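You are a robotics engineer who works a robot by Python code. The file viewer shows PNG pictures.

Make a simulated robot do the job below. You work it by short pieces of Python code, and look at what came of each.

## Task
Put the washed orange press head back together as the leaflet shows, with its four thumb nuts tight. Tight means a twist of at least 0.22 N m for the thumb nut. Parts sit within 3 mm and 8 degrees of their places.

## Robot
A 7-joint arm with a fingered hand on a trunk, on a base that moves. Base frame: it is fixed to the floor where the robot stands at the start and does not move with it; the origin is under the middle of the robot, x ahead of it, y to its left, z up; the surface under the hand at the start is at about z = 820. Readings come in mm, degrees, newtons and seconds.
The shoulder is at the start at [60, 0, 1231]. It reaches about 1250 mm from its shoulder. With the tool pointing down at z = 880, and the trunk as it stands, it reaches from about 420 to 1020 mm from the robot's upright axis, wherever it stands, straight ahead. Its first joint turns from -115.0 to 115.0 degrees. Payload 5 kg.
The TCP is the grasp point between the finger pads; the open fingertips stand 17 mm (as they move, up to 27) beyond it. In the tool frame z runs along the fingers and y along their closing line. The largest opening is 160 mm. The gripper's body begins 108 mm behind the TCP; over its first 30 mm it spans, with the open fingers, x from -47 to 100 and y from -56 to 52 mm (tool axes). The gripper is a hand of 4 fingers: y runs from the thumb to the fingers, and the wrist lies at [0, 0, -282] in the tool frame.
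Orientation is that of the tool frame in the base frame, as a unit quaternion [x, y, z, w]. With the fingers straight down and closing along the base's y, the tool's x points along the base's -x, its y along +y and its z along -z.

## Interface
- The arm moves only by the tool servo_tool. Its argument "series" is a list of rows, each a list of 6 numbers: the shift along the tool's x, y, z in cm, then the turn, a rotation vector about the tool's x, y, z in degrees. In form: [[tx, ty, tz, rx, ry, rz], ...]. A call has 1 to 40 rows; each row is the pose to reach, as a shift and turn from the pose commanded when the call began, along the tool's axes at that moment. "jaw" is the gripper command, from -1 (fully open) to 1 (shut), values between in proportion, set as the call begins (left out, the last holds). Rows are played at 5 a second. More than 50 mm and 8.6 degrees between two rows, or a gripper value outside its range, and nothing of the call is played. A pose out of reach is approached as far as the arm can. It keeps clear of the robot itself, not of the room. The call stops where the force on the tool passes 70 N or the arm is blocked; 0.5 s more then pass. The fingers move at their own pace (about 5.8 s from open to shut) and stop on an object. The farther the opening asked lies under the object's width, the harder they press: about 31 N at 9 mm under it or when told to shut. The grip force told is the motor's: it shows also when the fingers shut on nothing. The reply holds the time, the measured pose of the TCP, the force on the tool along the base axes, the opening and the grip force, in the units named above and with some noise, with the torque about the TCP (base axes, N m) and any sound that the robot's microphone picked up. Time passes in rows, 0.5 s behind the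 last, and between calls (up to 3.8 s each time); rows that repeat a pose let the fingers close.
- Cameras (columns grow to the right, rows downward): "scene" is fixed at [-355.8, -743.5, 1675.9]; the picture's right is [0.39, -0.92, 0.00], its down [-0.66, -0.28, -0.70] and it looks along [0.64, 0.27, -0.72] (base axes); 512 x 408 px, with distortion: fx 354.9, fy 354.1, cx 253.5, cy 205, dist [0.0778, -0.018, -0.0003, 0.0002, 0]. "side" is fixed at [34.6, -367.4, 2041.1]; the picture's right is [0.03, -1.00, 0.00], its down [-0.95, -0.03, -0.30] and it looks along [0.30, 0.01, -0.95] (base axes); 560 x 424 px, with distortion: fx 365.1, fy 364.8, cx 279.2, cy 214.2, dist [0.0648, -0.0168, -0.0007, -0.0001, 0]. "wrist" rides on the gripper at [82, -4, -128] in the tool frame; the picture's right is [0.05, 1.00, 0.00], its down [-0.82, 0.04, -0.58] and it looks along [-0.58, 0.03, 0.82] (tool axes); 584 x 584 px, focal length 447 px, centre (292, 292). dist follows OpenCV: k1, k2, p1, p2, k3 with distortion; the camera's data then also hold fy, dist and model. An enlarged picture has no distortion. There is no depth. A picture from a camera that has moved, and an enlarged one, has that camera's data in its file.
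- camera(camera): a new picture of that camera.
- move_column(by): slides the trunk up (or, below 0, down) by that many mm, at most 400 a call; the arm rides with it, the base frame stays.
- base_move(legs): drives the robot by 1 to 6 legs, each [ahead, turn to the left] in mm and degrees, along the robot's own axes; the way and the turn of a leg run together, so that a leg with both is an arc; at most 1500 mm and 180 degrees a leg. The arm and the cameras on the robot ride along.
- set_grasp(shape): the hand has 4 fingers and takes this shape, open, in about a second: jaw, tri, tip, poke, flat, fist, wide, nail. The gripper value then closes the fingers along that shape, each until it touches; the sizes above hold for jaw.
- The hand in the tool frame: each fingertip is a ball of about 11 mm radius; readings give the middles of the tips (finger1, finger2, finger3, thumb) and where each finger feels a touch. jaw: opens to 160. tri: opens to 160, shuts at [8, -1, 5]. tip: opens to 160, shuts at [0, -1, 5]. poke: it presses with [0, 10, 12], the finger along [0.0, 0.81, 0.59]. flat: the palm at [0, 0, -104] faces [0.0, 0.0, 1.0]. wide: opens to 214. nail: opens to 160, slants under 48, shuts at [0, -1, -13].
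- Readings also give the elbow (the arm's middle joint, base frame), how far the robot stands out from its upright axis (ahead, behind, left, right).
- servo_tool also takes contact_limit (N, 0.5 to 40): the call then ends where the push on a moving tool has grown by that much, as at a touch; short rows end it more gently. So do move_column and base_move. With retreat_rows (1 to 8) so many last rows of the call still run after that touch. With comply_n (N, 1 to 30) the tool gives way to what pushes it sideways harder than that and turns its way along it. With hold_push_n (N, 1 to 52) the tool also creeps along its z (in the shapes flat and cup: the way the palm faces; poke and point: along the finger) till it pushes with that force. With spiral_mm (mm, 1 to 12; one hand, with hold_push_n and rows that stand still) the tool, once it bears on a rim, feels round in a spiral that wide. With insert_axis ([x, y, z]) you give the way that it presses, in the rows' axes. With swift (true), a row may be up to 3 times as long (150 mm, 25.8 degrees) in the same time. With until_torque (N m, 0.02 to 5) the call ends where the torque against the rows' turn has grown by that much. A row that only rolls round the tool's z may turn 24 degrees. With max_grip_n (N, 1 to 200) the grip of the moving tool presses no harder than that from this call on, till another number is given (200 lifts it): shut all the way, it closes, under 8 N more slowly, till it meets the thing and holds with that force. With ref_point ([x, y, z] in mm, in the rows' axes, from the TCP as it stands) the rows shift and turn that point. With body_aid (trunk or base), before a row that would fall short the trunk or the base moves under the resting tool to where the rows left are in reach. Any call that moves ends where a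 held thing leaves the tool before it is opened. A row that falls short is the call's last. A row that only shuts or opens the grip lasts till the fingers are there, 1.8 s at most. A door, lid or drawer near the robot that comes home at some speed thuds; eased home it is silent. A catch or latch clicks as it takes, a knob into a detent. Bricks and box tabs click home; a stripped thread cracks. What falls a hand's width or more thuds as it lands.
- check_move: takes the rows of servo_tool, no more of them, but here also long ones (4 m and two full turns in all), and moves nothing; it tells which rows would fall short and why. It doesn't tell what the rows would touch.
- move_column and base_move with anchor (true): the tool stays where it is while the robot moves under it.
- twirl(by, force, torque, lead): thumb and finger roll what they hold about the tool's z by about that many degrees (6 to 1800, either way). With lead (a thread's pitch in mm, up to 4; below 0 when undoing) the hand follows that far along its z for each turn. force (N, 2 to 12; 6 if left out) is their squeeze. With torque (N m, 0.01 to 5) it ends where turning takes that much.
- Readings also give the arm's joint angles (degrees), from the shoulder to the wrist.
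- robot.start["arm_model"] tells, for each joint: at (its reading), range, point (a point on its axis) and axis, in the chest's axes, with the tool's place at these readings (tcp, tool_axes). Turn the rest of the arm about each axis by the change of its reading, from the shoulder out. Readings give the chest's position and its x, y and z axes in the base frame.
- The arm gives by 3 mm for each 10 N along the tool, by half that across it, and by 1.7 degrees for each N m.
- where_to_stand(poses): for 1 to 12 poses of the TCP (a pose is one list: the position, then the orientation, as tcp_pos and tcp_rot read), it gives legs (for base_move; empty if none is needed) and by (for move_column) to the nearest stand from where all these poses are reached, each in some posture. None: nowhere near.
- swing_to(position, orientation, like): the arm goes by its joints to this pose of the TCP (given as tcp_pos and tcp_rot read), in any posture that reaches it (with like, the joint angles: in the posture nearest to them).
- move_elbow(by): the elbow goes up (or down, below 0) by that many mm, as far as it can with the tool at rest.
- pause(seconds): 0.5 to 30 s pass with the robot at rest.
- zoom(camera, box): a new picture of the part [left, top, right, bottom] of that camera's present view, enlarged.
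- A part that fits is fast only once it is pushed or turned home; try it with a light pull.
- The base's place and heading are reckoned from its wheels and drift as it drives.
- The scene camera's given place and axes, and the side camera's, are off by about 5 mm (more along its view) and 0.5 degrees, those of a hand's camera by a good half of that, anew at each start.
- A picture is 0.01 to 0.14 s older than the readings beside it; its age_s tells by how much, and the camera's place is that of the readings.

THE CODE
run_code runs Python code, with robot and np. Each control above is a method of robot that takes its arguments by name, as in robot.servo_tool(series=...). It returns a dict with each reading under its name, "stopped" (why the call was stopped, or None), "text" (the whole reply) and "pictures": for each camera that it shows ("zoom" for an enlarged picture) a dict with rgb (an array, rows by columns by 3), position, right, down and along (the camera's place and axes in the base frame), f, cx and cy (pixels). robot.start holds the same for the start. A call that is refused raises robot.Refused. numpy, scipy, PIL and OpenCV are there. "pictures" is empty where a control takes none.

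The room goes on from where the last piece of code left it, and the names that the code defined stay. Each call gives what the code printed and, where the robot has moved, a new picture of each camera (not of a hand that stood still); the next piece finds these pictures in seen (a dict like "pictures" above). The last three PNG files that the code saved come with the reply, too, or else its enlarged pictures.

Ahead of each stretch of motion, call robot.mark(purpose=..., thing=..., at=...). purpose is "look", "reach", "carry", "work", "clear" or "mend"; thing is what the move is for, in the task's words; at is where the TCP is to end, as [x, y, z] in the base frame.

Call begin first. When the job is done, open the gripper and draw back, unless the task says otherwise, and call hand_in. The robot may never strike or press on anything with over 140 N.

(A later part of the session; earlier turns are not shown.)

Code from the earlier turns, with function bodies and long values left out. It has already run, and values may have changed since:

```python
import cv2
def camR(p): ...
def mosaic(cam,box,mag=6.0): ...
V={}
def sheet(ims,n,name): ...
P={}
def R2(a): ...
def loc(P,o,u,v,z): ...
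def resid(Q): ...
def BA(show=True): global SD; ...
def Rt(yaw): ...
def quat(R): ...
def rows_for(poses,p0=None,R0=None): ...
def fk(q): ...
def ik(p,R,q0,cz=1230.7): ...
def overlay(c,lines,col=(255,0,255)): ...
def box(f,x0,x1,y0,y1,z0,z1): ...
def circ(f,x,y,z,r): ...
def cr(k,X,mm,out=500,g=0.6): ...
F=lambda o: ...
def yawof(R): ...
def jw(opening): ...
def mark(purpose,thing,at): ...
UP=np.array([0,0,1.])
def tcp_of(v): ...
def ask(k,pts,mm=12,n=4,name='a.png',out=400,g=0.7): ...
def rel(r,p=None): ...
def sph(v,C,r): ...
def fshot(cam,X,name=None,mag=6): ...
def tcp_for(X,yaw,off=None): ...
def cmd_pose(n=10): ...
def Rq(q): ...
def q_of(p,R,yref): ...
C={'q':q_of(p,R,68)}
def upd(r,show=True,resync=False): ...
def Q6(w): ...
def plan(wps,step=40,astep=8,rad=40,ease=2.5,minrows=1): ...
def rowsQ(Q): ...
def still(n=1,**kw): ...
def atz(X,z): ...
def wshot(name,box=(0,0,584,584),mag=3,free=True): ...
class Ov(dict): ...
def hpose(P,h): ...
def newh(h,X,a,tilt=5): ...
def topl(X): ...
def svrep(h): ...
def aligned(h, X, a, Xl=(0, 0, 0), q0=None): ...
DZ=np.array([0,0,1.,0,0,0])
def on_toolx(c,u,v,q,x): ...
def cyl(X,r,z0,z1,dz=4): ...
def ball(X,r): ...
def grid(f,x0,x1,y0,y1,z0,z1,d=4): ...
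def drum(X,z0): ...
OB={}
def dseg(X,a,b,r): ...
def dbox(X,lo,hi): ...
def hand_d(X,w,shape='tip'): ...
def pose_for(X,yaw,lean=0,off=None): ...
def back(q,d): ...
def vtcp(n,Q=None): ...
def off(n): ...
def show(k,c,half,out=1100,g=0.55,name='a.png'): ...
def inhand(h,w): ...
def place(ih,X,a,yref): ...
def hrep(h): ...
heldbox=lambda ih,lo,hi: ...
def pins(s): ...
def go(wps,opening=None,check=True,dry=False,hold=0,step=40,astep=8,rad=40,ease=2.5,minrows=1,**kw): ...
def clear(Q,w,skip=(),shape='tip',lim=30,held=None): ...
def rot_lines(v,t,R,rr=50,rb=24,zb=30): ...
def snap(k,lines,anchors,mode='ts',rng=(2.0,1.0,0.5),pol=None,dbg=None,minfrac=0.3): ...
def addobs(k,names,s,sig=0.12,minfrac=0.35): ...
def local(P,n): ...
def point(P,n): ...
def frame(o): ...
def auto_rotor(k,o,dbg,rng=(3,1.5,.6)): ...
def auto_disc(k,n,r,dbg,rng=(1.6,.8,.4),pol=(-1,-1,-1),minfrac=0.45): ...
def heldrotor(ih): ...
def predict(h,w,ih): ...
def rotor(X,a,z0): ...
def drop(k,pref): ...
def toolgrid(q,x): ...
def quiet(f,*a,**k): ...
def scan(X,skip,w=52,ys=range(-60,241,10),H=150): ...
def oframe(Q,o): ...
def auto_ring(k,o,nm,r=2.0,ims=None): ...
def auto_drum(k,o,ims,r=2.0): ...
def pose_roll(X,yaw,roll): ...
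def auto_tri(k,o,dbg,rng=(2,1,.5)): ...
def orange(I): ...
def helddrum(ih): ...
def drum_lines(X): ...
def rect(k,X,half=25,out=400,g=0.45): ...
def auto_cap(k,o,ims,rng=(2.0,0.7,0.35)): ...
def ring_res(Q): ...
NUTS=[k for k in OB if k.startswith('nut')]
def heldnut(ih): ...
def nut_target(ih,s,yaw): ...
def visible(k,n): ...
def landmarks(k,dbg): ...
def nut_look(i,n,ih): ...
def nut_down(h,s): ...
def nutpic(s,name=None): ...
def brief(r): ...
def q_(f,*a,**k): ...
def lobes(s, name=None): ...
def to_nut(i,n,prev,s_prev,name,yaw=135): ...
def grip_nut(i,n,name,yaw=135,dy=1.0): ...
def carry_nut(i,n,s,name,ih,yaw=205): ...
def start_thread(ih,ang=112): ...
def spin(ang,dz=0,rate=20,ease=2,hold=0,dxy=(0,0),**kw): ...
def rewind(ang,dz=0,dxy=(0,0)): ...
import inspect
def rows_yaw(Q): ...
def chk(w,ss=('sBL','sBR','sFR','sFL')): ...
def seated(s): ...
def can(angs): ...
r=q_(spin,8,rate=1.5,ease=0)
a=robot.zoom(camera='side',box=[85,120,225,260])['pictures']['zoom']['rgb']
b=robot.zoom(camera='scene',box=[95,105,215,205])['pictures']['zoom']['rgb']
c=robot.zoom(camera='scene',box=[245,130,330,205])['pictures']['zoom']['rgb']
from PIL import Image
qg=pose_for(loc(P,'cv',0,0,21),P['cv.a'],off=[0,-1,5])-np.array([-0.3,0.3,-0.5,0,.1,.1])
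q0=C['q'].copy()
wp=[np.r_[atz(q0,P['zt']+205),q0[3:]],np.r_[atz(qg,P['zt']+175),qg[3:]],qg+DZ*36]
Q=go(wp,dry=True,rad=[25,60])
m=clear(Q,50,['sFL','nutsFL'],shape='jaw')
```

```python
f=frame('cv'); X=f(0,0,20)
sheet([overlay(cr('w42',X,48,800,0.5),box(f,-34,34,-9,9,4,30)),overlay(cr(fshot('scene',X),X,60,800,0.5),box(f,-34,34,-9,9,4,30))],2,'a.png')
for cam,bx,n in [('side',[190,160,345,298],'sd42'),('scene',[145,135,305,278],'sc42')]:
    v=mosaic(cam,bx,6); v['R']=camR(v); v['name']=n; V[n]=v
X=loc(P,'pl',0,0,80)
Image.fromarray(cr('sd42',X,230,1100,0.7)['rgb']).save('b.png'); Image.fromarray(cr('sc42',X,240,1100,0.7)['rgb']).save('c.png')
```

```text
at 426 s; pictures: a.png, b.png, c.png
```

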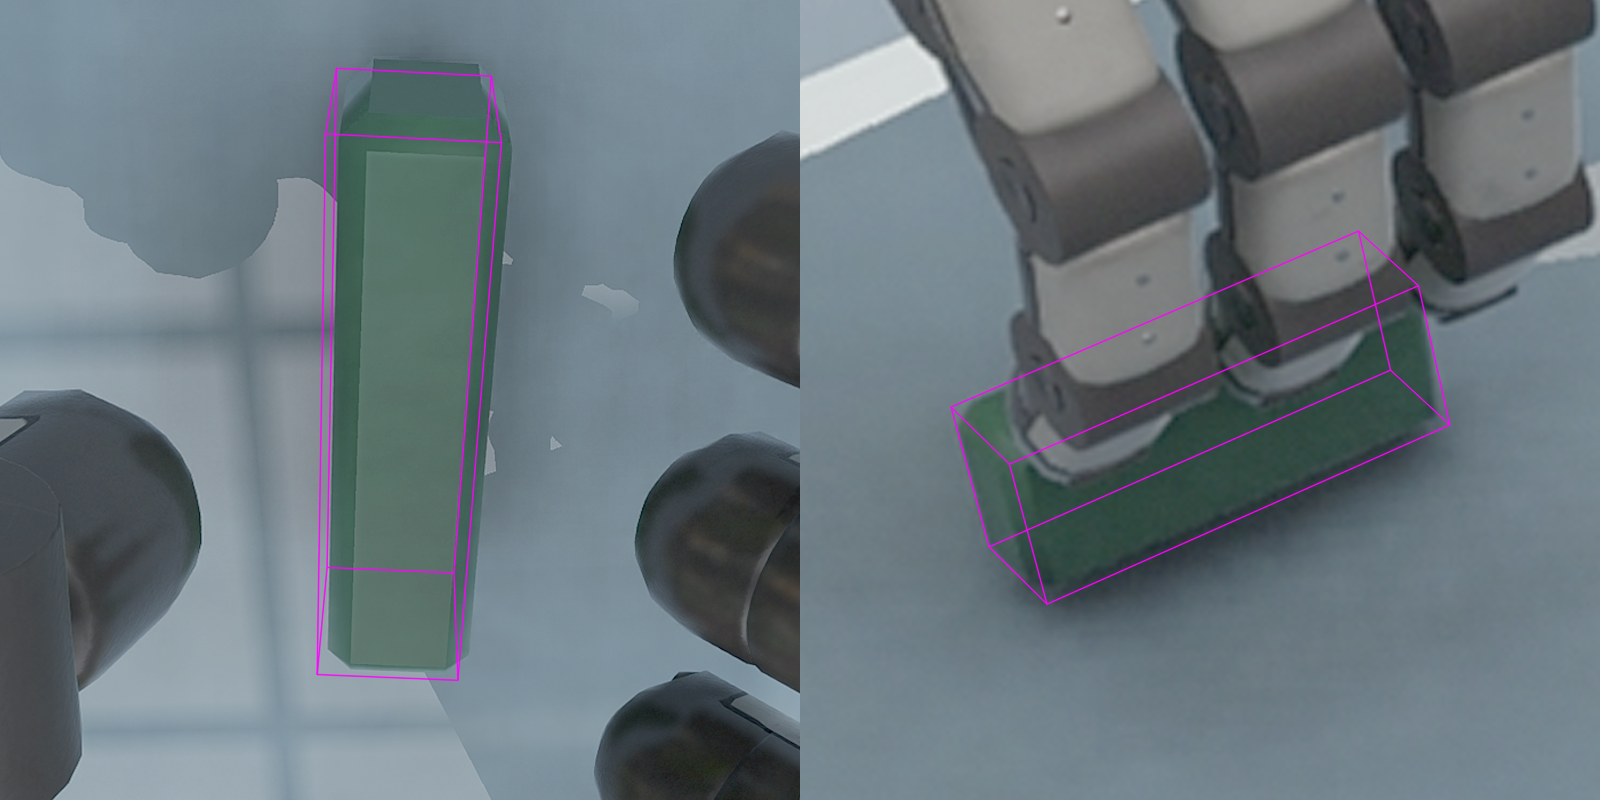

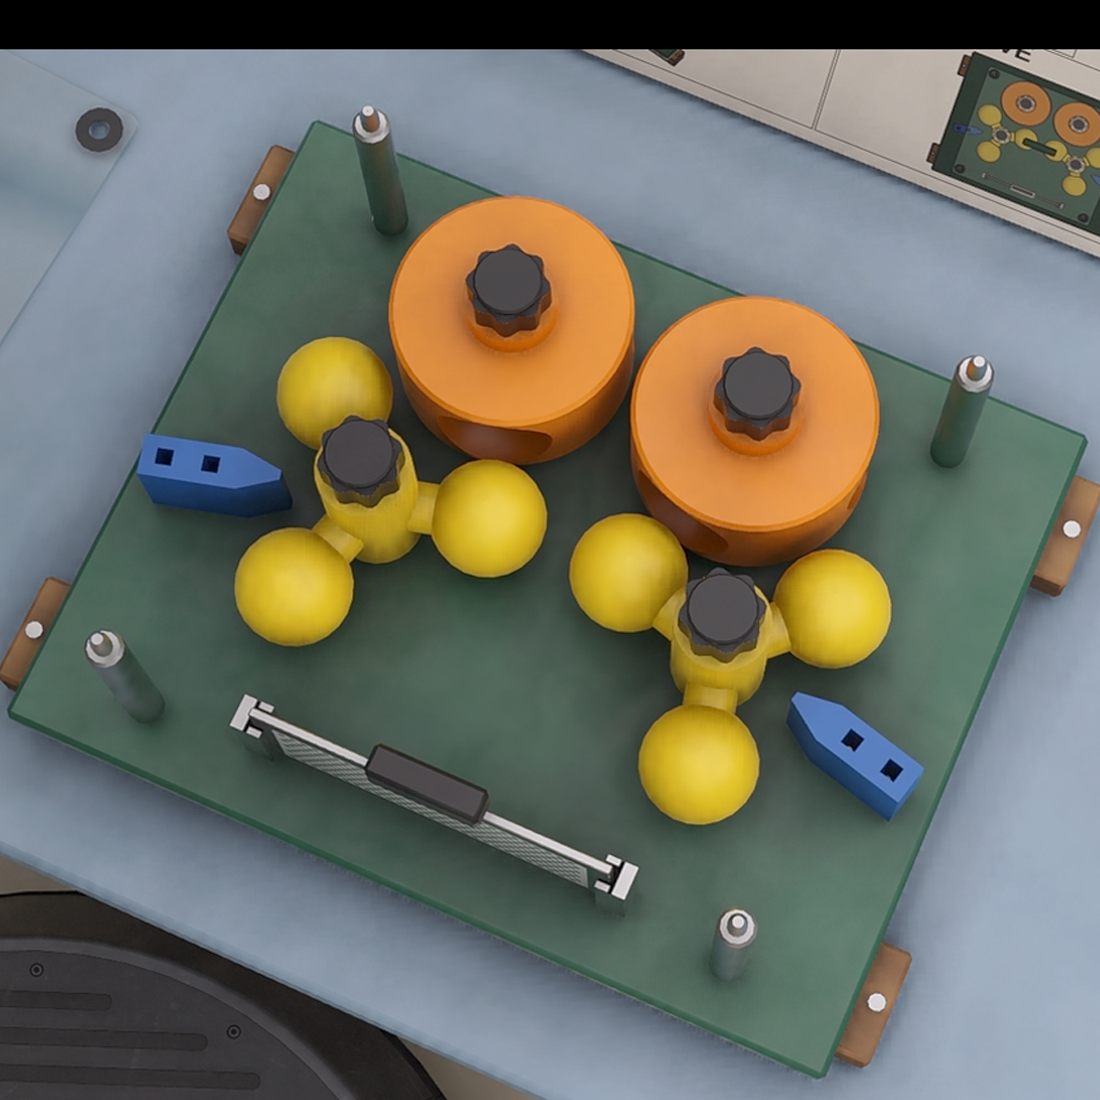

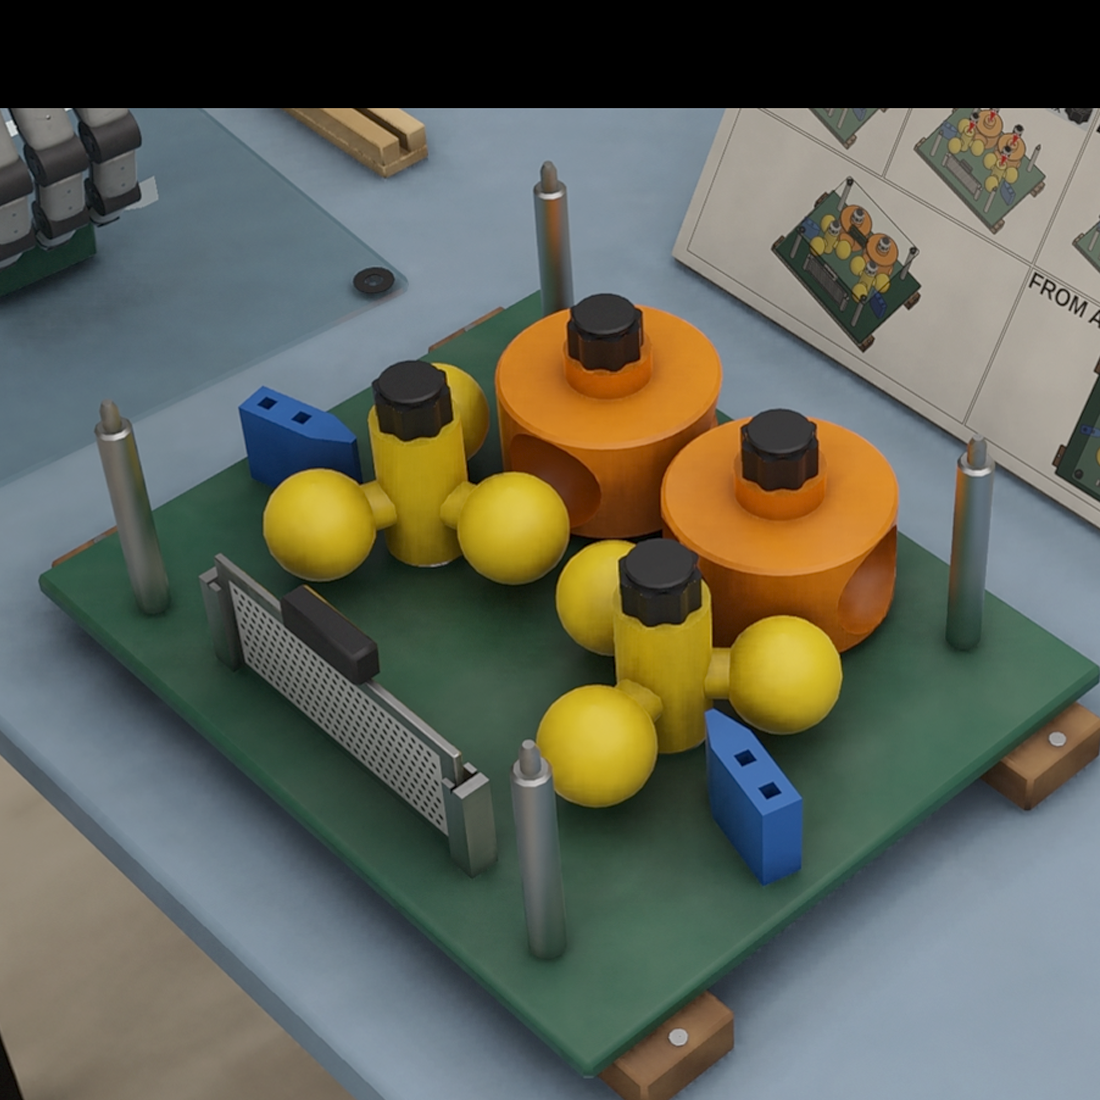

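```python
qg=pose_for(loc(P,'cv',0,0,20.3),P['cv.a'],off=[0,-0.5,5])-np.array([-0.2,0.3,-0.4,0,.1,.1])
mark('reach','clear cover',qg[:3])
go([qg],opening=34,step=5,ease=0,contact_limit=3)
r=still(1,jaw=jw(5),max_grip_n=28)
wshot('w43',(100,60,490,450),3); X=loc(P,'cv',0,0,20); f=frame('cv')
sheet([overlay(cr('w43',X,55,800,0.5),box(f,-35,35,-9,9,4,30)),overlay(cr(fshot('scene',X),X,60,800,0.5),box(f,-35,35,-9,9,4,30))],2,'a.png')
```

```text
rows 8
time: 427.6 | tcp_pos: [507.2, 67.1, 843.5] | ft_force: [-0.9, -0.1, 0.0] | wrist_torque: [-0.01, -0.02, -0.01] | gripper_width: 33.3 | grasp_force: 0.0 | fingertips: [[30.0, 27.5, 5.8], [-0.4, 26.4, 6.2], [-30.2, 28.0, 5.9], [0.6, -29.8, 3.9]] | joint angles: [35.4, 96.3, 39.9, 111.8, 58.7, -48.2, 27.9] | chest position: [0.3, -0.4, 1537.6] 
   cmd [505.52  65.85 843.37 -26.23  -0.1   -0.1 ] read-cmd [ 1.68  1.25  0.13 -0.01  0.07 -0.01] cam-cmd [ 1.46  1.31  1.28 -0.07  0.24  0.08]
time: 429.4 | tcp_pos: [505.6, 67.8, 844.1] | ft_force: [-0.5, 0.4, -0.7] | mean force: [0.15, -0.08, 0.05] | wrist_torque: [-0.04, 0.03, 0.04] | gripper_width: 15.5 | grasp_force: 28.3 | fingertips: [[30.6, 17.1, 5.9], [0.8, 16.9, 5.9], [-28.8, 17.0, 5.7], [0.2, -17.9, 2.9]] | touch: [[30.8, 9.1, 6.4], [0.0, 9.1, 6.0], [-29.7, 9.3, 5.5], [0.7, -7.8, 3.1]] | joint angles: [35.3, 96.4, 39.9, 111.8, 58.7, -48.4, 28.0] | chest position: [0.6, -0.2, 1537.6] 
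   cmd [505.52  65.85 843.37 -26.23  -0.1   -0.1 ] read-cmd [ 0.08  1.95  0.73 -0.01 -0.04  0.01] cam-cmd [1.07 1.48 0.4  0.   0.09 0.01]
w43 cam-cmd [1.07 1.48 0.4  0.   0.09 0.01]
at 429 s; pictures: scene, wrist, side, a.png
```

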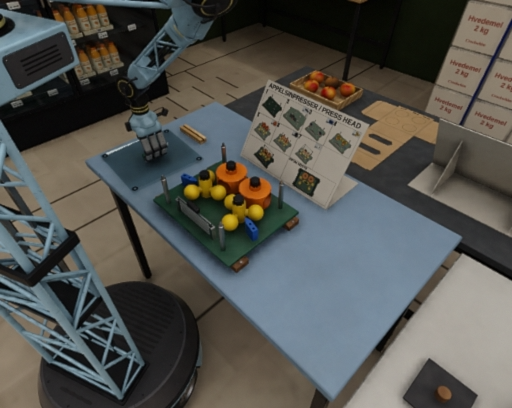

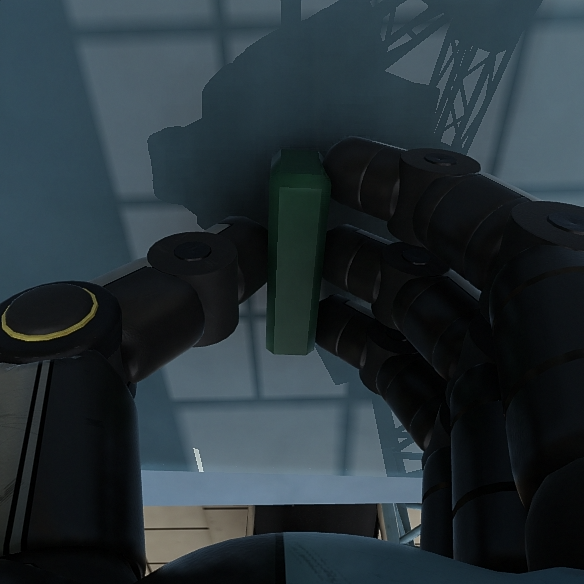

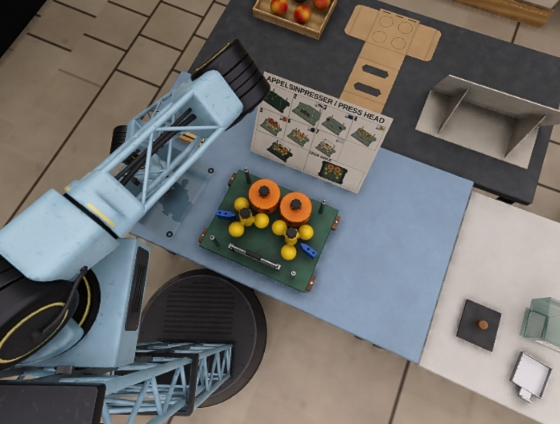

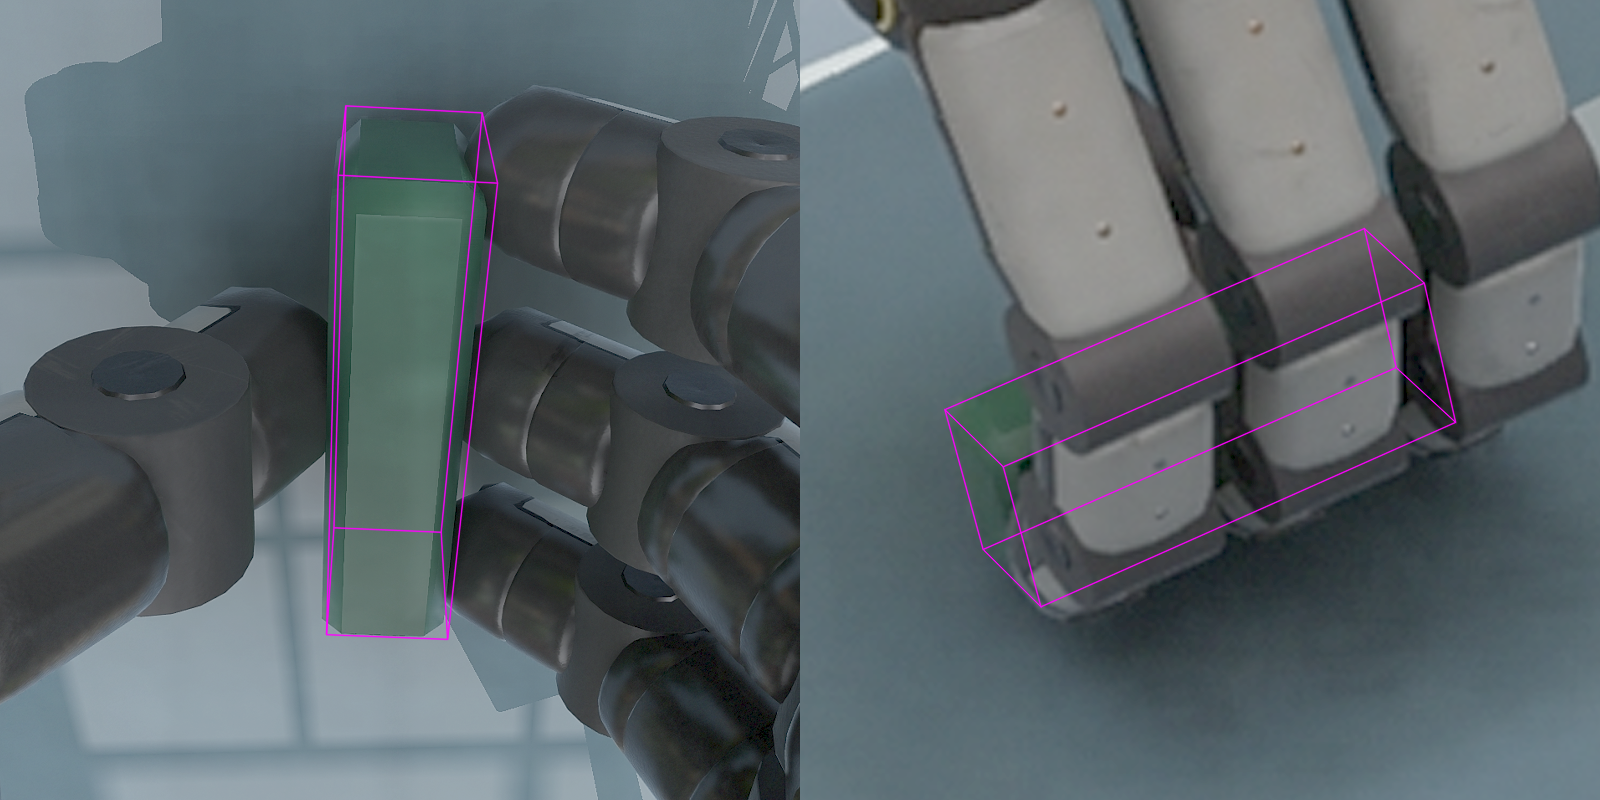

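```python
q0=C['q'].copy(); R0=Rq(q0+[0,0,0,0,.1,.1])
ihc=(np.array([0,0.4,25.6]),R0.T@R2(P['cv.a']))
ac=P['pl.a']+180
qf=place(ihc,loc(P,'pl',0,0,154.5),ac,68)-np.array([0,0,0,0,.1,.1]); print(qf)
wp=[q0+DZ*205,qf+DZ*52,qf+DZ*20]
Q=go(wp,dry=True,rad=[55,22],step=26,astep=6)
# clearance of the cover's outline to posts / leaflet / robot axis
E=np.array([(x,y,0) for x in np.linspace(-150,150,31) for y in np.linspace(-137,137,29)])
for q in Q:
    Y=q[:3]+(ihc[0]+E@ihc[1].T)@Rq(q).T; L=np.array([topl(y) for y in Y[::1]])
    dp=min(np.linalg.norm(L-[u,v,154.5],axis=1).min() for u in(-135,135) for v in(-122,122))
    print(np.round(q[:4]),'posts %.0f'%dp,'leaflet %.0f'%(251+147/265*L[:,2]-L[:,1]).min(),'axis %.0f'%np.linalg.norm(Y[:,:2],axis=1).min())
```

```text
[ 354.09 -324.6   997.77   68.09   -0.1    -0.1 ]
27 every row is in reach
[506.  66. 851. -26.] posts 199 leaflet 101 axis 310
[506.  66. 869. -26.] posts 187 leaflet 111 axis 310
[506.  66. 894. -26.] posts 170 leaflet 125 axis 310
[506.  66. 920. -26.] posts 157 leaflet 139 axis 310
[506.  66. 945. -26.] posts 146 leaflet 153 axis 310
[506.  66. 970. -26.] posts 139 leaflet 167 axis 310
[506.  66. 995. -26.] posts 136 leaflet 181 axis 310
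[ 504.   62. 1019.  -25.] posts 136 leaflet 196 axis 310
[ 499.   48. 1039.  -22.] posts 134 leaflet 215 axis 309
[ 490.   27. 1048.  -17.] posts 105 leaflet 208 axis 313
[ 481.    3. 1049.  -11.] posts 74 leaflet 197 axis 322
[ 472.  -20. 1049.   -5.] posts 55 leaflet 187 axis 322
[ 463.  -43. 1049.    0.] posts 55 leaflet 179 axis 313
[ 454.  -67. 1049.    6.] posts 55 leaflet 172 axis 295
[ 445.  -90. 1049.   11.] posts 53 leaflet 168 axis 271
[ 436. -113. 1049.   17.] posts 51 leaflet 166 axis 254
[ 427. -137. 1049.   23.] posts 51 leaflet 165 axis 246
[ 418. -160. 1049.   28.] posts 51 leaflet 166 axis 247
[ 409. -183. 1049.   34.] posts 51 leaflet 170 axis 259
[ 400. -207. 1049.   40.] posts 51 leaflet 175 axis 279
[ 391. -230. 1049.   45.] posts 52 leaflet 182 axis 303
[ 382. -254. 1050.   51.] posts 52 leaflet 191 axis 320
[ 373. -277. 1050.   57.] posts 52 leaflet 202 axis 327
[ 364. -300. 1050.   62.] posts 52 leaflet 214 axis 325
[ 355. -322. 1043.   67.] posts 45 leaflet 223 axis 315
[ 354. -325. 1026.   68.] posts 28 leaflet 215 axis 314
[ 354. -325. 1018.   68.] posts 21 leaflet 211 axis 314
at 429 s; pictures: scene, wrist, side
```

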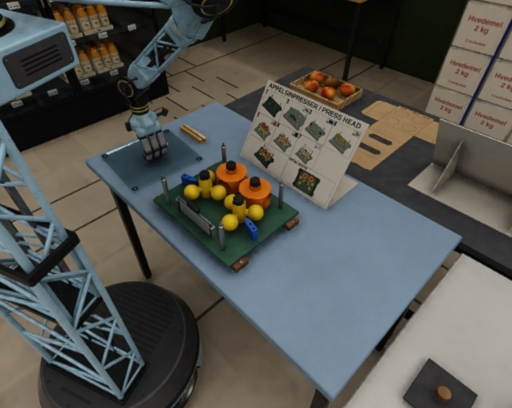

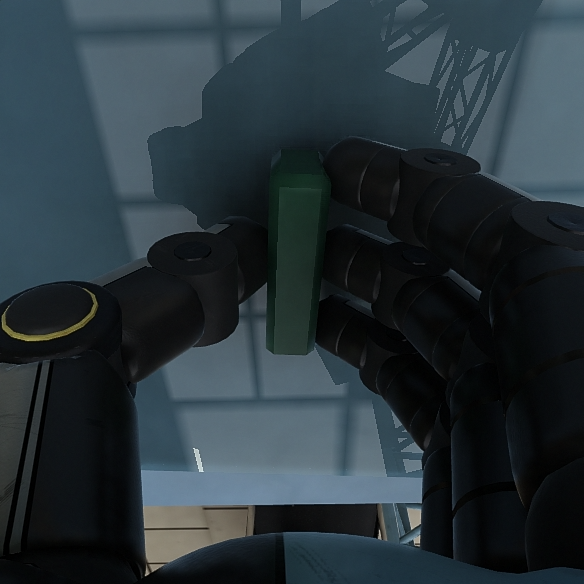

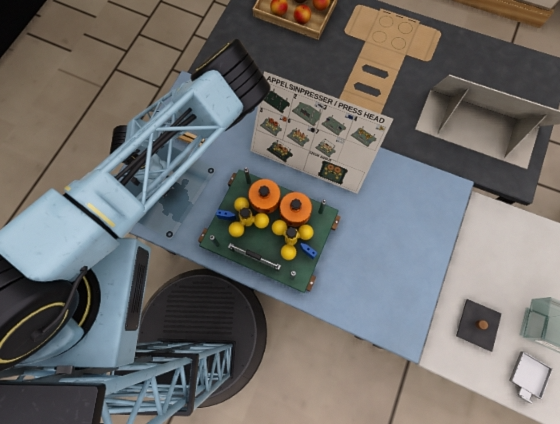

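```python
mark('carry','clear cover',qf[:3]-UP*11); r=go(wp,rad=[55,22],step=26,astep=6)
wshot('w44'); t=predict('h44','w44',ihc); hrep('h44')
for cam,bx,n in [('side',[185,150,350,298],'sd44'),('scene',[140,115,305,278],'sc44')]:
    v=mosaic(cam,bx,6); v['R']=camR(v); v['name']=n; V[n]=v
def cvpics(i,views=('sc','sd'),mm=30):
    f=frame(f'h{i}:cv'); ims=[]
    for k in views:
        for j in range(4):
            X=point(P,f'h{i}:cv.{j}'); l=local(P,f'cv.{j}')
            pn=min(['postBL','postBR','postFL','postFR'],key=lambda p:np.linalg.norm(point(P,p)-X)); Y=point(P,pn)
            ims.append(overlay(cr(f'{k}{i}',(X+Y)/2,mm,450,0.6),circ(f,l[0],l[1],l[2],11.5)+circ(lambda x,y,z:Y+[x,y,z],0,0,0,2.2)))
    return ims
sheet(cvpics(44),4,'a.png')
```

```text
rows 27
time: 435.4 | tcp_pos: [355.1, -324.6, 1017.2] | ft_force: [0.2, -0.2, -3.5] | wrist_torque: [0.03, -0.01, -0.01] | gripper_width: 15.5 | grasp_force: 27.9 | fingertips: [[30.6, 17.1, 5.9], [0.8, 16.9, 5.9], [-28.8, 17.0, 5.7], [0.2, -17.9, 2.9]] | touch: [[29.8, 9.1, 5.7], [-0.2, 8.4, 5.7], [-30.0, 8.7, 6.5], [0.0, -8.1, 2.9]] | joint angles: [56.5, 59.0, 8.9, 128.1, 49.9, -10.3, -79.2] | chest position: [0.6, -0.4, 1537.3] 
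   cmd [ 354.09 -324.6  1017.77   68.09   -0.1    -0.1 ] read-cmd [ 1.01  0.   -0.57 -0.26  0.13  0.26] cam-cmd [-0.01 -1.22 -0.09 -0.27  0.02  0.44]
w44 cam-cmd [-0.01 -1.22 -0.09 -0.27  0.02  0.44]
Traceback (most recent call last):
  File "code121", line 2, in <module>
    wshot('w44'); t=predict('h44','w44',ihc); hrep('h44')
                                              ~~~~^^^^^^^
  File "code33", line 10, in hrep
    t,R=hpose(P,h); print(h,'at',t,'plate',topl(t),'a %.2f±%.2f'%(P[h+'.a'],SD[h+'.a']),'tilt',np.array([P[h+'.rx'],P[h+'.ry']]),'±',np.array([SD[h+'.rx'],SD[h+'.ry']]))
                                                                            ~~^^^^^^^^
KeyError: 'h44.a'
at 435 s; pictures: scene, wrist, side, 1520_zoom.png, 1521_zoom.png, 1522_zoom.png
```

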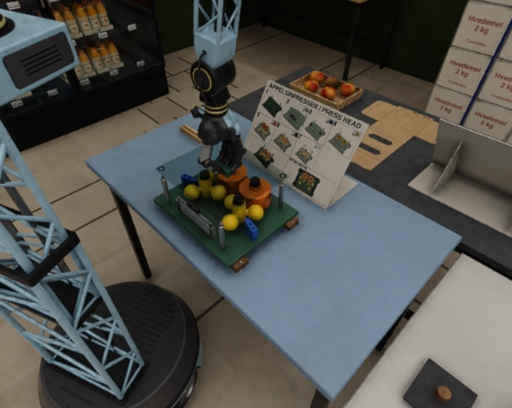

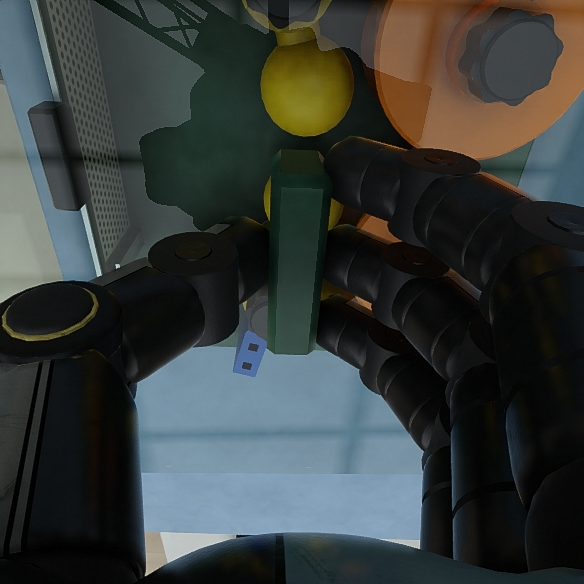

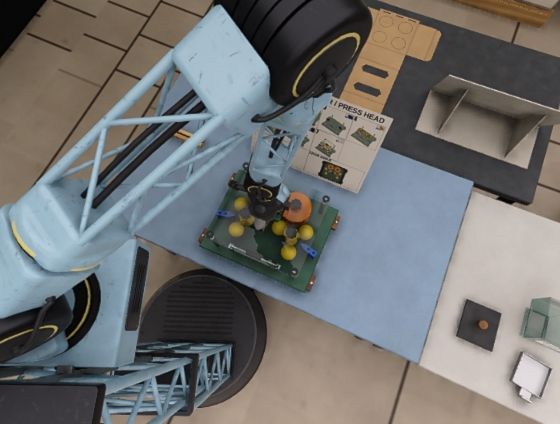

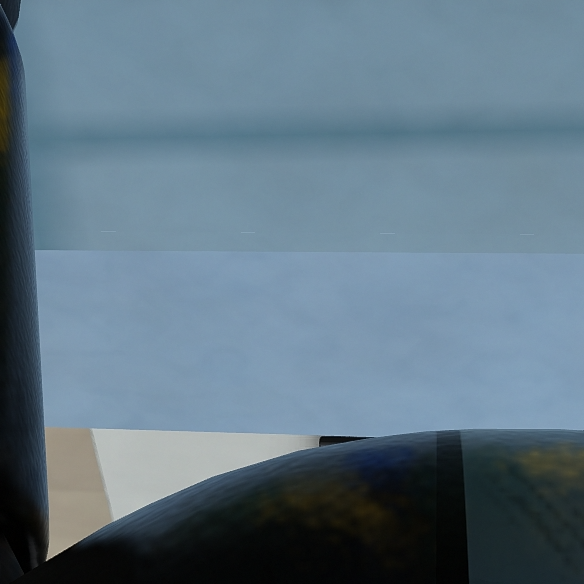

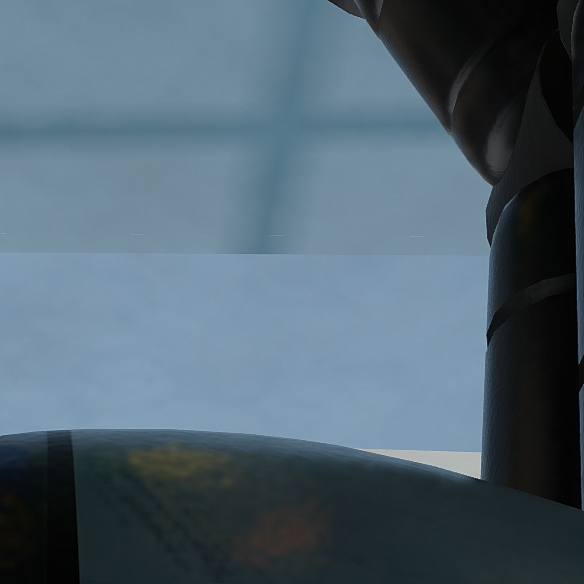

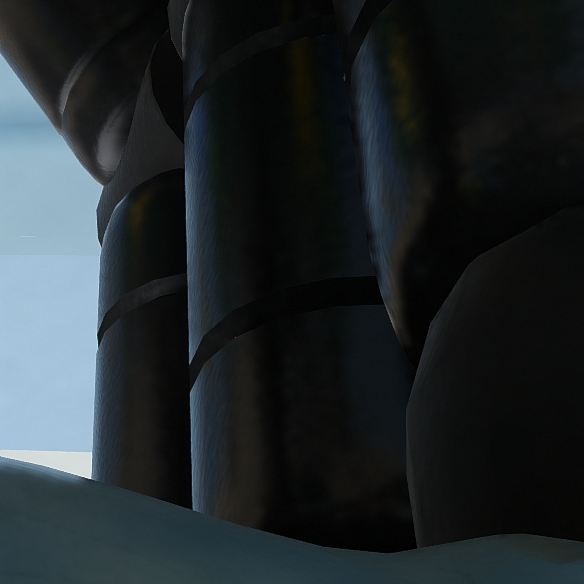

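```python
def cvshots(i):
    for cam,bx,n in [('side',[185,150,350,298],f'sd{i}'),('scene',[140,115,305,278],f'sc{i}')]:
        v=mosaic(cam,bx,6); v['R']=camR(v); v['name']=n; V[n]=v
POSTS=['postBL','postBR','postFL','postFR']
def cvpics(i,views=('sc','sd'),mm=30,ov=True):
    f=frame(f'h{i}:cv'); ims=[]
    for k in views:
        for j in range(4):
            X=point(P,f'h{i}:cv.{j}'); l=local(P,f'cv.{j}')
            pn=min(POSTS,key=lambda p:np.linalg.norm(point(P,p)-X)); Y=point(P,pn)
            c=cr(f'{k}{i}',(X+Y)/2,mm,450,0.6)
            ims.append(overlay(c,circ(f,l[0],l[1],l[2],11.5)+circ(lambda x,y,z:Y+[x,y,z],0,0,0,2.2)) if ov else c['rgb'])
    return ims
cvshots(44); sheet(cvpics(44),4,'a.png')
print([local(P,f'cv.{j}') for j in range(4)],[topl(point(P,p)) for p in POSTS]); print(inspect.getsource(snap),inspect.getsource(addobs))
```

```text
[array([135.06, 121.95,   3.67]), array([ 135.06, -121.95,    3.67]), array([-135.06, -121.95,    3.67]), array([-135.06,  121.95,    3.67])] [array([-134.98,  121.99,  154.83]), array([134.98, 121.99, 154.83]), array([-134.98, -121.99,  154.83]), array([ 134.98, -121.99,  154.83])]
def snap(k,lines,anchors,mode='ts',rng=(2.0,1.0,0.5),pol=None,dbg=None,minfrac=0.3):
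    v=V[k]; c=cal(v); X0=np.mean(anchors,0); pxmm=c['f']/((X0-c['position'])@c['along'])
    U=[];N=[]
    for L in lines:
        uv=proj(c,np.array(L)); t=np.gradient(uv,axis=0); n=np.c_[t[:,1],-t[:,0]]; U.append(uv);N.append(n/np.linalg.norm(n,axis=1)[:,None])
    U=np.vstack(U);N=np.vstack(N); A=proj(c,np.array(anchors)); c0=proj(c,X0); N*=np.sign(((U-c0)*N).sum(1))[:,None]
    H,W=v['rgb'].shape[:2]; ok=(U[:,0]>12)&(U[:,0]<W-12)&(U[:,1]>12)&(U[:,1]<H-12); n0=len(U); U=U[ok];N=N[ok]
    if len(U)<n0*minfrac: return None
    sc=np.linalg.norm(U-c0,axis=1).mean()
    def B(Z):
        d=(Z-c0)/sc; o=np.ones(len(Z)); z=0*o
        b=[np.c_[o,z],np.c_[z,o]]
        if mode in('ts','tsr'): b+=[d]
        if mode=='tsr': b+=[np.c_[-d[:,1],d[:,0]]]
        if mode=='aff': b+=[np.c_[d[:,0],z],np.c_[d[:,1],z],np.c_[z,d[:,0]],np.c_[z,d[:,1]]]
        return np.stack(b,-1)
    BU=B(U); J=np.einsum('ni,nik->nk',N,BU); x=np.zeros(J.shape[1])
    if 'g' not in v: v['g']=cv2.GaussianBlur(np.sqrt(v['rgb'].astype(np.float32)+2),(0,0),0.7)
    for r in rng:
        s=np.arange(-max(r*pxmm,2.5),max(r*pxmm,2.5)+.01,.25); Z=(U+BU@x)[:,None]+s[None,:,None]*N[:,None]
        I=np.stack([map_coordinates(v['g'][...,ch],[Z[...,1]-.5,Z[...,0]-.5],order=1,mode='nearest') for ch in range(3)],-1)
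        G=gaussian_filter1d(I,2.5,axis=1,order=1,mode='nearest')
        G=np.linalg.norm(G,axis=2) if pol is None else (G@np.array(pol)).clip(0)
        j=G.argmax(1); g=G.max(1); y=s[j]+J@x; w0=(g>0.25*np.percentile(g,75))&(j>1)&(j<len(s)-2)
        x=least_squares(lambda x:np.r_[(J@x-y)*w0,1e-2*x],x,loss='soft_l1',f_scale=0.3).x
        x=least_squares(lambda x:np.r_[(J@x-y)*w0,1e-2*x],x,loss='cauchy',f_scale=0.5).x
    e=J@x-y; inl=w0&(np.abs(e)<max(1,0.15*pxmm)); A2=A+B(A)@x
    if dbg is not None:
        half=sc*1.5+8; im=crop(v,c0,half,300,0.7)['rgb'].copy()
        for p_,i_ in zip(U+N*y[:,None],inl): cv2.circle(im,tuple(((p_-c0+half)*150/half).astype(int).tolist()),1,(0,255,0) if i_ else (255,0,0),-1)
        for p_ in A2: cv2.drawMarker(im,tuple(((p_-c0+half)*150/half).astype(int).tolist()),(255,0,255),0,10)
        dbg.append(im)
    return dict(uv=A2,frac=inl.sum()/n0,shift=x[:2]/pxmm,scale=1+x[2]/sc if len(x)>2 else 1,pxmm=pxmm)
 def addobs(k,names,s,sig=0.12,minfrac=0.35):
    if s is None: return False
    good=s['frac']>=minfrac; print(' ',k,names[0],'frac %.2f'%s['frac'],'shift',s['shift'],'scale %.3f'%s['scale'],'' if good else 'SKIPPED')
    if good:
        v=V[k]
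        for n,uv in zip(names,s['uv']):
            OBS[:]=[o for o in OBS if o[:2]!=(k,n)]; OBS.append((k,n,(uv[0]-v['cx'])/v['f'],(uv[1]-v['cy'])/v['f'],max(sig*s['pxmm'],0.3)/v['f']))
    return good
at 435 s; pictures: a.png
```

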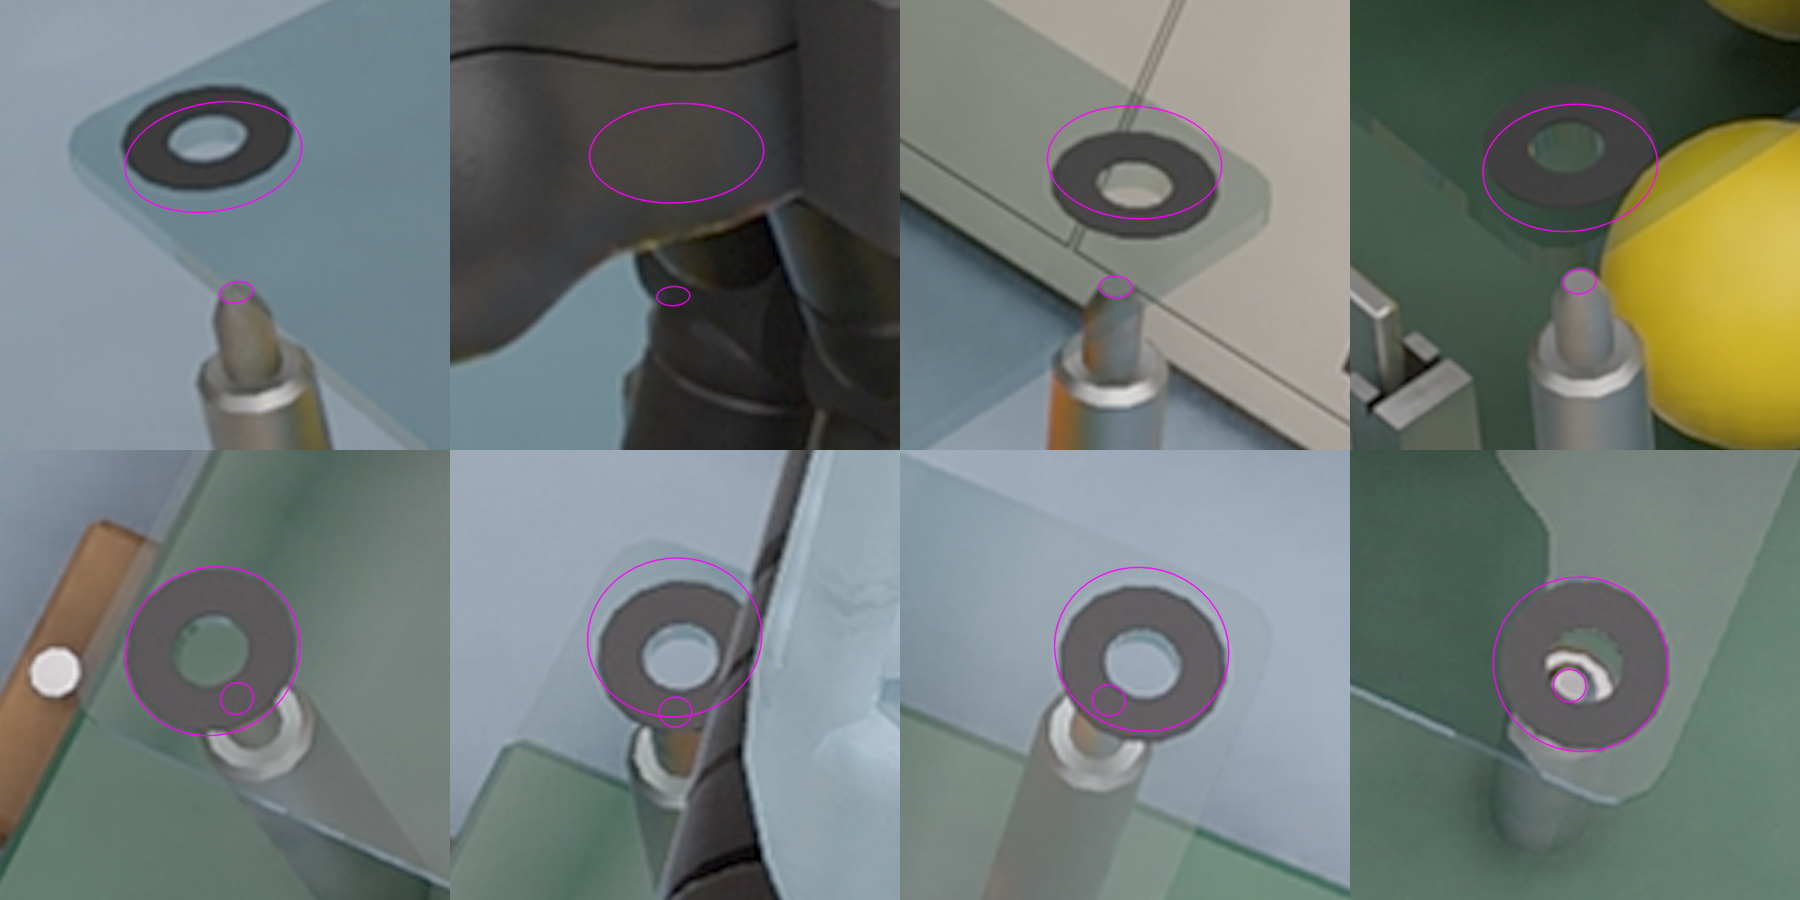

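```python
def cvfit(i,vis,rng=(4,1.5,.5)):
    dbg=[]
    for k,js in vis:
        for j in js:
            n=f'h{i}:cv.{j}'; f=frame(f'h{i}:cv'); l=local(P,f'cv.{j}')
            addobs(f'{k}{i}',[n],snap(f'{k}{i}',circ(f,l[0],l[1],l[2],11.1),[point(P,n)],'ts',rng,(-0.5,1.5,0) ,dbg),minfrac=0.5)
    BA(False); hrep(f'h{i}'); return dbg
# start from a guessed tilt (rear down ~2 deg)
ax=R2(P['pl.a'])[:,0]*-2.0; P['h44.rx'],P['h44.ry']=ax[0],ax[1]; P['h44.z']-=1
vis=[('sc',(0,2,3)),('sd',(0,1,2,3))]
cvfit(44,vis); dbg=cvfit(44,vis,(1.5,.8,.4)); sheet(dbg,4,'b.png'); sheet(cvpics(44),4,'a.png')
for j in range(4): print(topl(point(P,f'h44:cv.{j}')))
print(inhand('h44','w44'))
```

```text
sc44 h44:cv.0 frac 1.00 shift [-0.32  0.19] scale 1.001 
  sc44 h44:cv.2 frac 1.00 shift [ 0.24 -0.94] scale 1.007 
  sc44 h44:cv.3 frac 0.76 shift [ 0.02 -0.24] scale 1.036 
  sd44 h44:cv.0 frac 1.00 shift [0.28 0.97] scale 1.007 
  sd44 h44:cv.1 frac 0.65 shift [0.31 0.33] scale 0.998 
  sd44 h44:cv.2 frac 1.00 shift [0.73 0.25] scale 1.003 
  sd44 h44:cv.3 frac 0.76 shift [0.39 0.84] scale 0.998 
rms 0.5207465394032607
h44 at [ 353.29 -326.51  992.49] plate [  2.08  -0.44 174.83] a 67.83±0.04 tilt [0.54 1.77] ± [0.06 0.07]
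  sc44 h44:cv.0 frac 1.00 shift [-0.03 -0.01] scale 1.001 
  sc44 h44:cv.2 frac 1.00 shift [0.01 0.  ] scale 1.005 
  sc44 h44:cv.3 frac 0.73 shift [ 0.16 -0.03] scale 1.037 
  sd44 h44:cv.0 frac 1.00 shift [0.   0.06] scale 1.006 
  sd44 h44:cv.1 frac 0.63 shift [-0.01 -0.07] scale 0.994 
  sd44 h44:cv.2 frac 1.00 shift [-0.01  0.04] scale 1.000 
  sd44 h44:cv.3 frac 0.76 shift [-0.14  0.05] scale 0.996 
rms 0.5215148196409677
h44 at [ 353.29 -326.51  992.5 ] plate [  2.07  -0.44 174.84] a 67.84±0.04 tilt [0.55 1.76] ± [0.06 0.07]
[-133.52 -121.65  182.06]
[-132.45  122.15  174.23]
[137.64 121.   174.96]
[ 136.58 -122.8   182.79]
(array([-0.85, -0.35, 25.18]), array([[ 1.  , -0.  , -0.  ],
       [-0.  , -1.  ,  0.03],
       [-0.  , -0.03, -1.  ]]))
at 435 s; pictures: b.png, a.png
```

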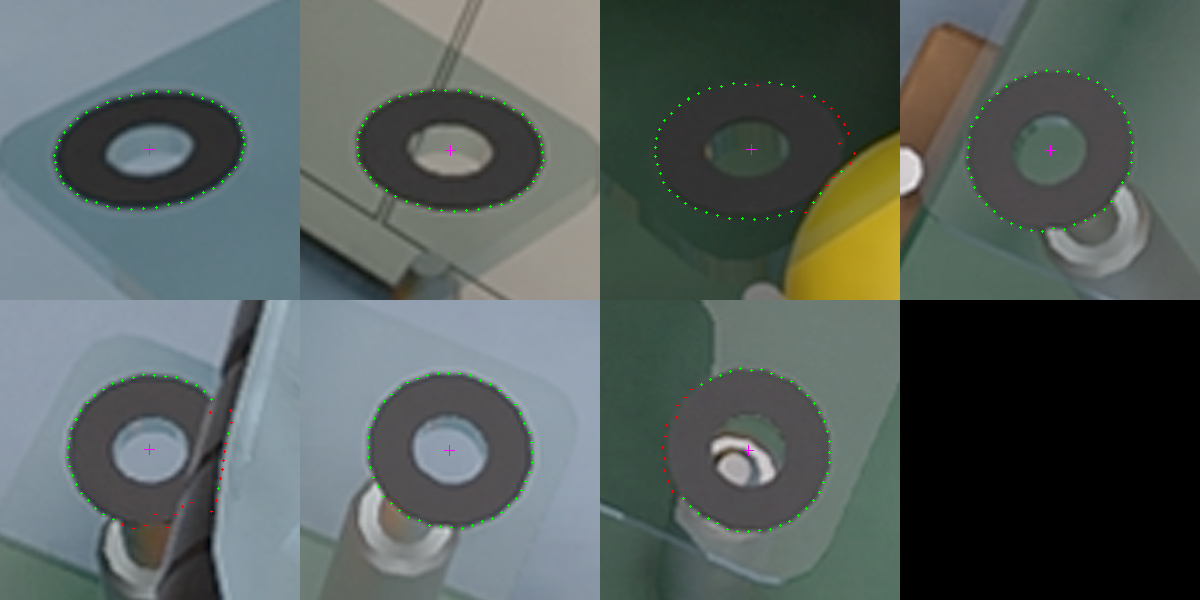

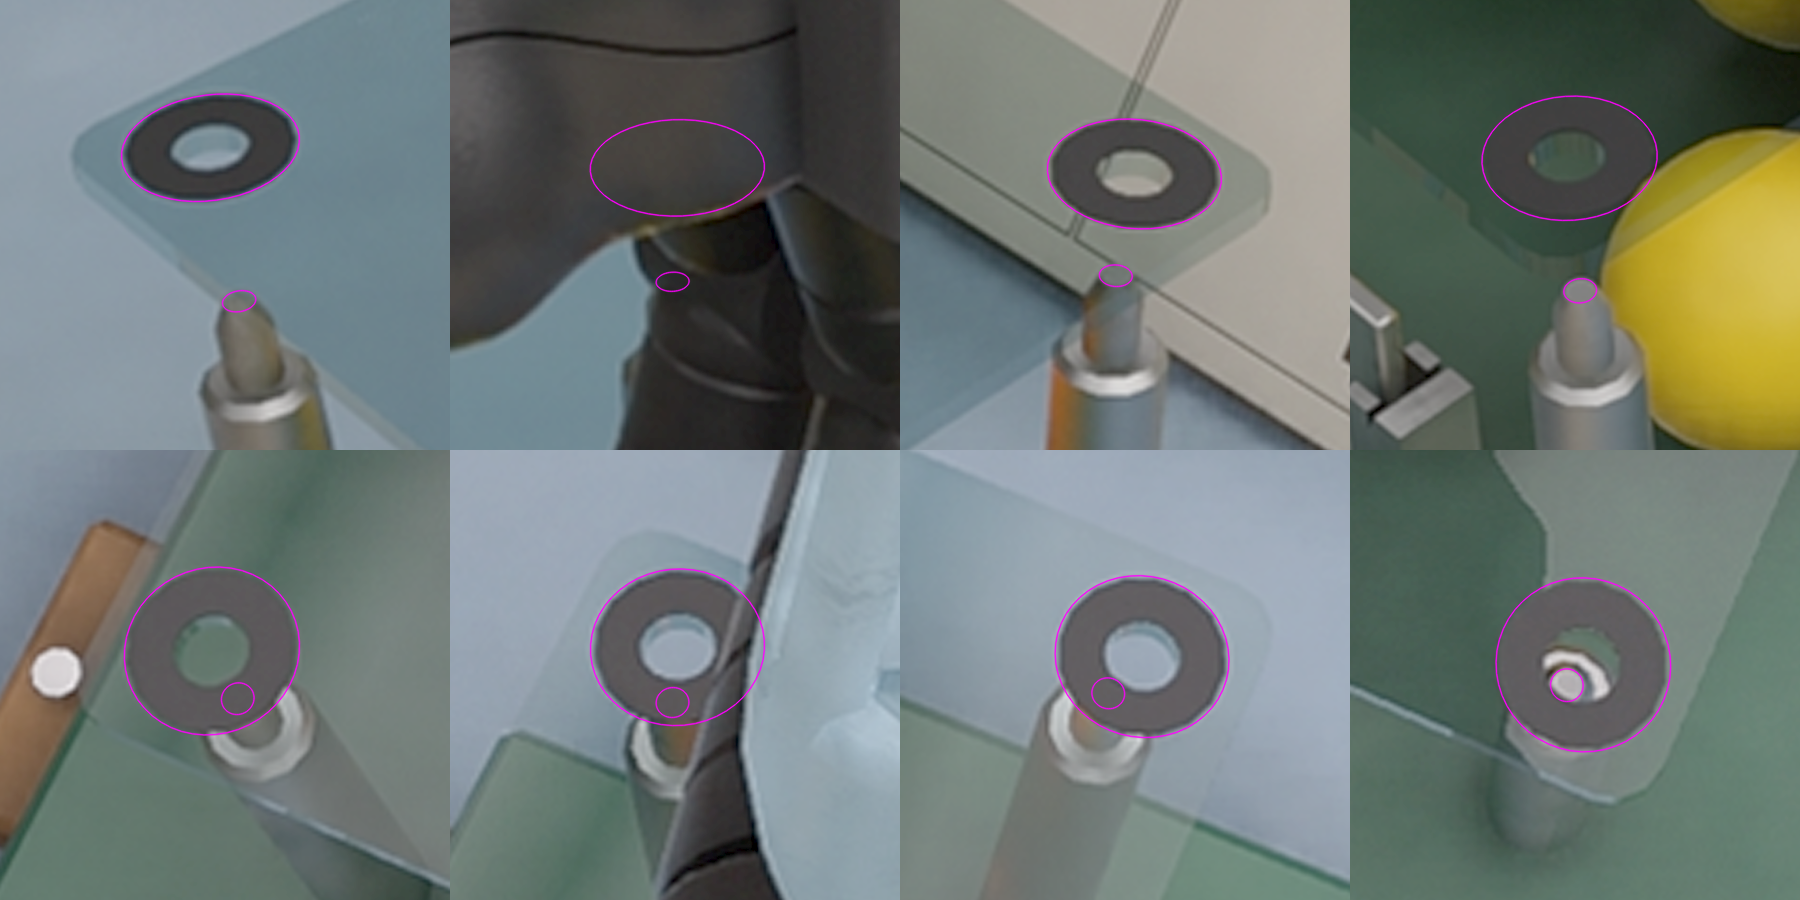

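```python
qa=aligned('h44',loc(P,'pl',0,0,154.8),ac); print(qa,qa-C['q'])
mark('carry','clear cover',qa[:3]-UP*12)
r=go([qa+DZ*6,qa-DZ*15],step=3,astep=3,rad=1,ease=0,contact_limit=5); print('sunk',qa[2]-C['q'][2])
ih=inhand('h44','w44'); wshot('w45',(200,150,395,345),3); predict('h45','w45',ih); cvshots(45); sheet(cvpics(45,mm=22),4,'a.png')
```

```text
[ 354.49 -322.61  997.73   68.33   -0.64   -1.87] [  0.4    2.   -20.04   0.25  -0.54  -1.77]
rows 12
time: 438.6 | tcp_pos: [354.7, -322.0, 984.3] | ft_force: [-1.2, -0.1, -2.0] | wrist_torque: [-0.03, -0.01, -0.03] | gripper_width: 15.6 | grasp_force: 28.2 | fingertips: [[30.6, 17.1, 5.9], [0.8, 16.9, 5.9], [-28.8, 17.0, 5.7], [0.2, -17.9, 2.9]] | touch: [[30.5, 8.7, 6.6], [-0.9, 9.8, 5.5], [-29.7, 9.3, 6.1], [0.9, -9.1, 3.2]] | joint angles: [62.7, 64.3, 14.3, 127.0, 45.0, -16.8, -78.8] | chest position: [0.3, -0.5, 1537.2] | stopped in row 12: the force on the tool changed by as much as was asked; the commanded pose now lies on the row's line, as far along as the tool got 
   cmd [ 354.34 -322.96  983.49   68.32   -0.45   -1.83] read-cmd [ 0.36  0.96  0.81 -0.01 -0.14  0.04] cam-cmd [-0.07  0.21  1.74  0.03 -0.16  0.22]
   on line [ 354.49 -322.61  983.49   68.33   -0.64   -1.87]
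sunk 14.237600405689477
w45 cam-cmd [-0.23 -0.14  1.75  0.01  0.03  0.25]
at 439 s; pictures: scene, wrist, side, a.png
```

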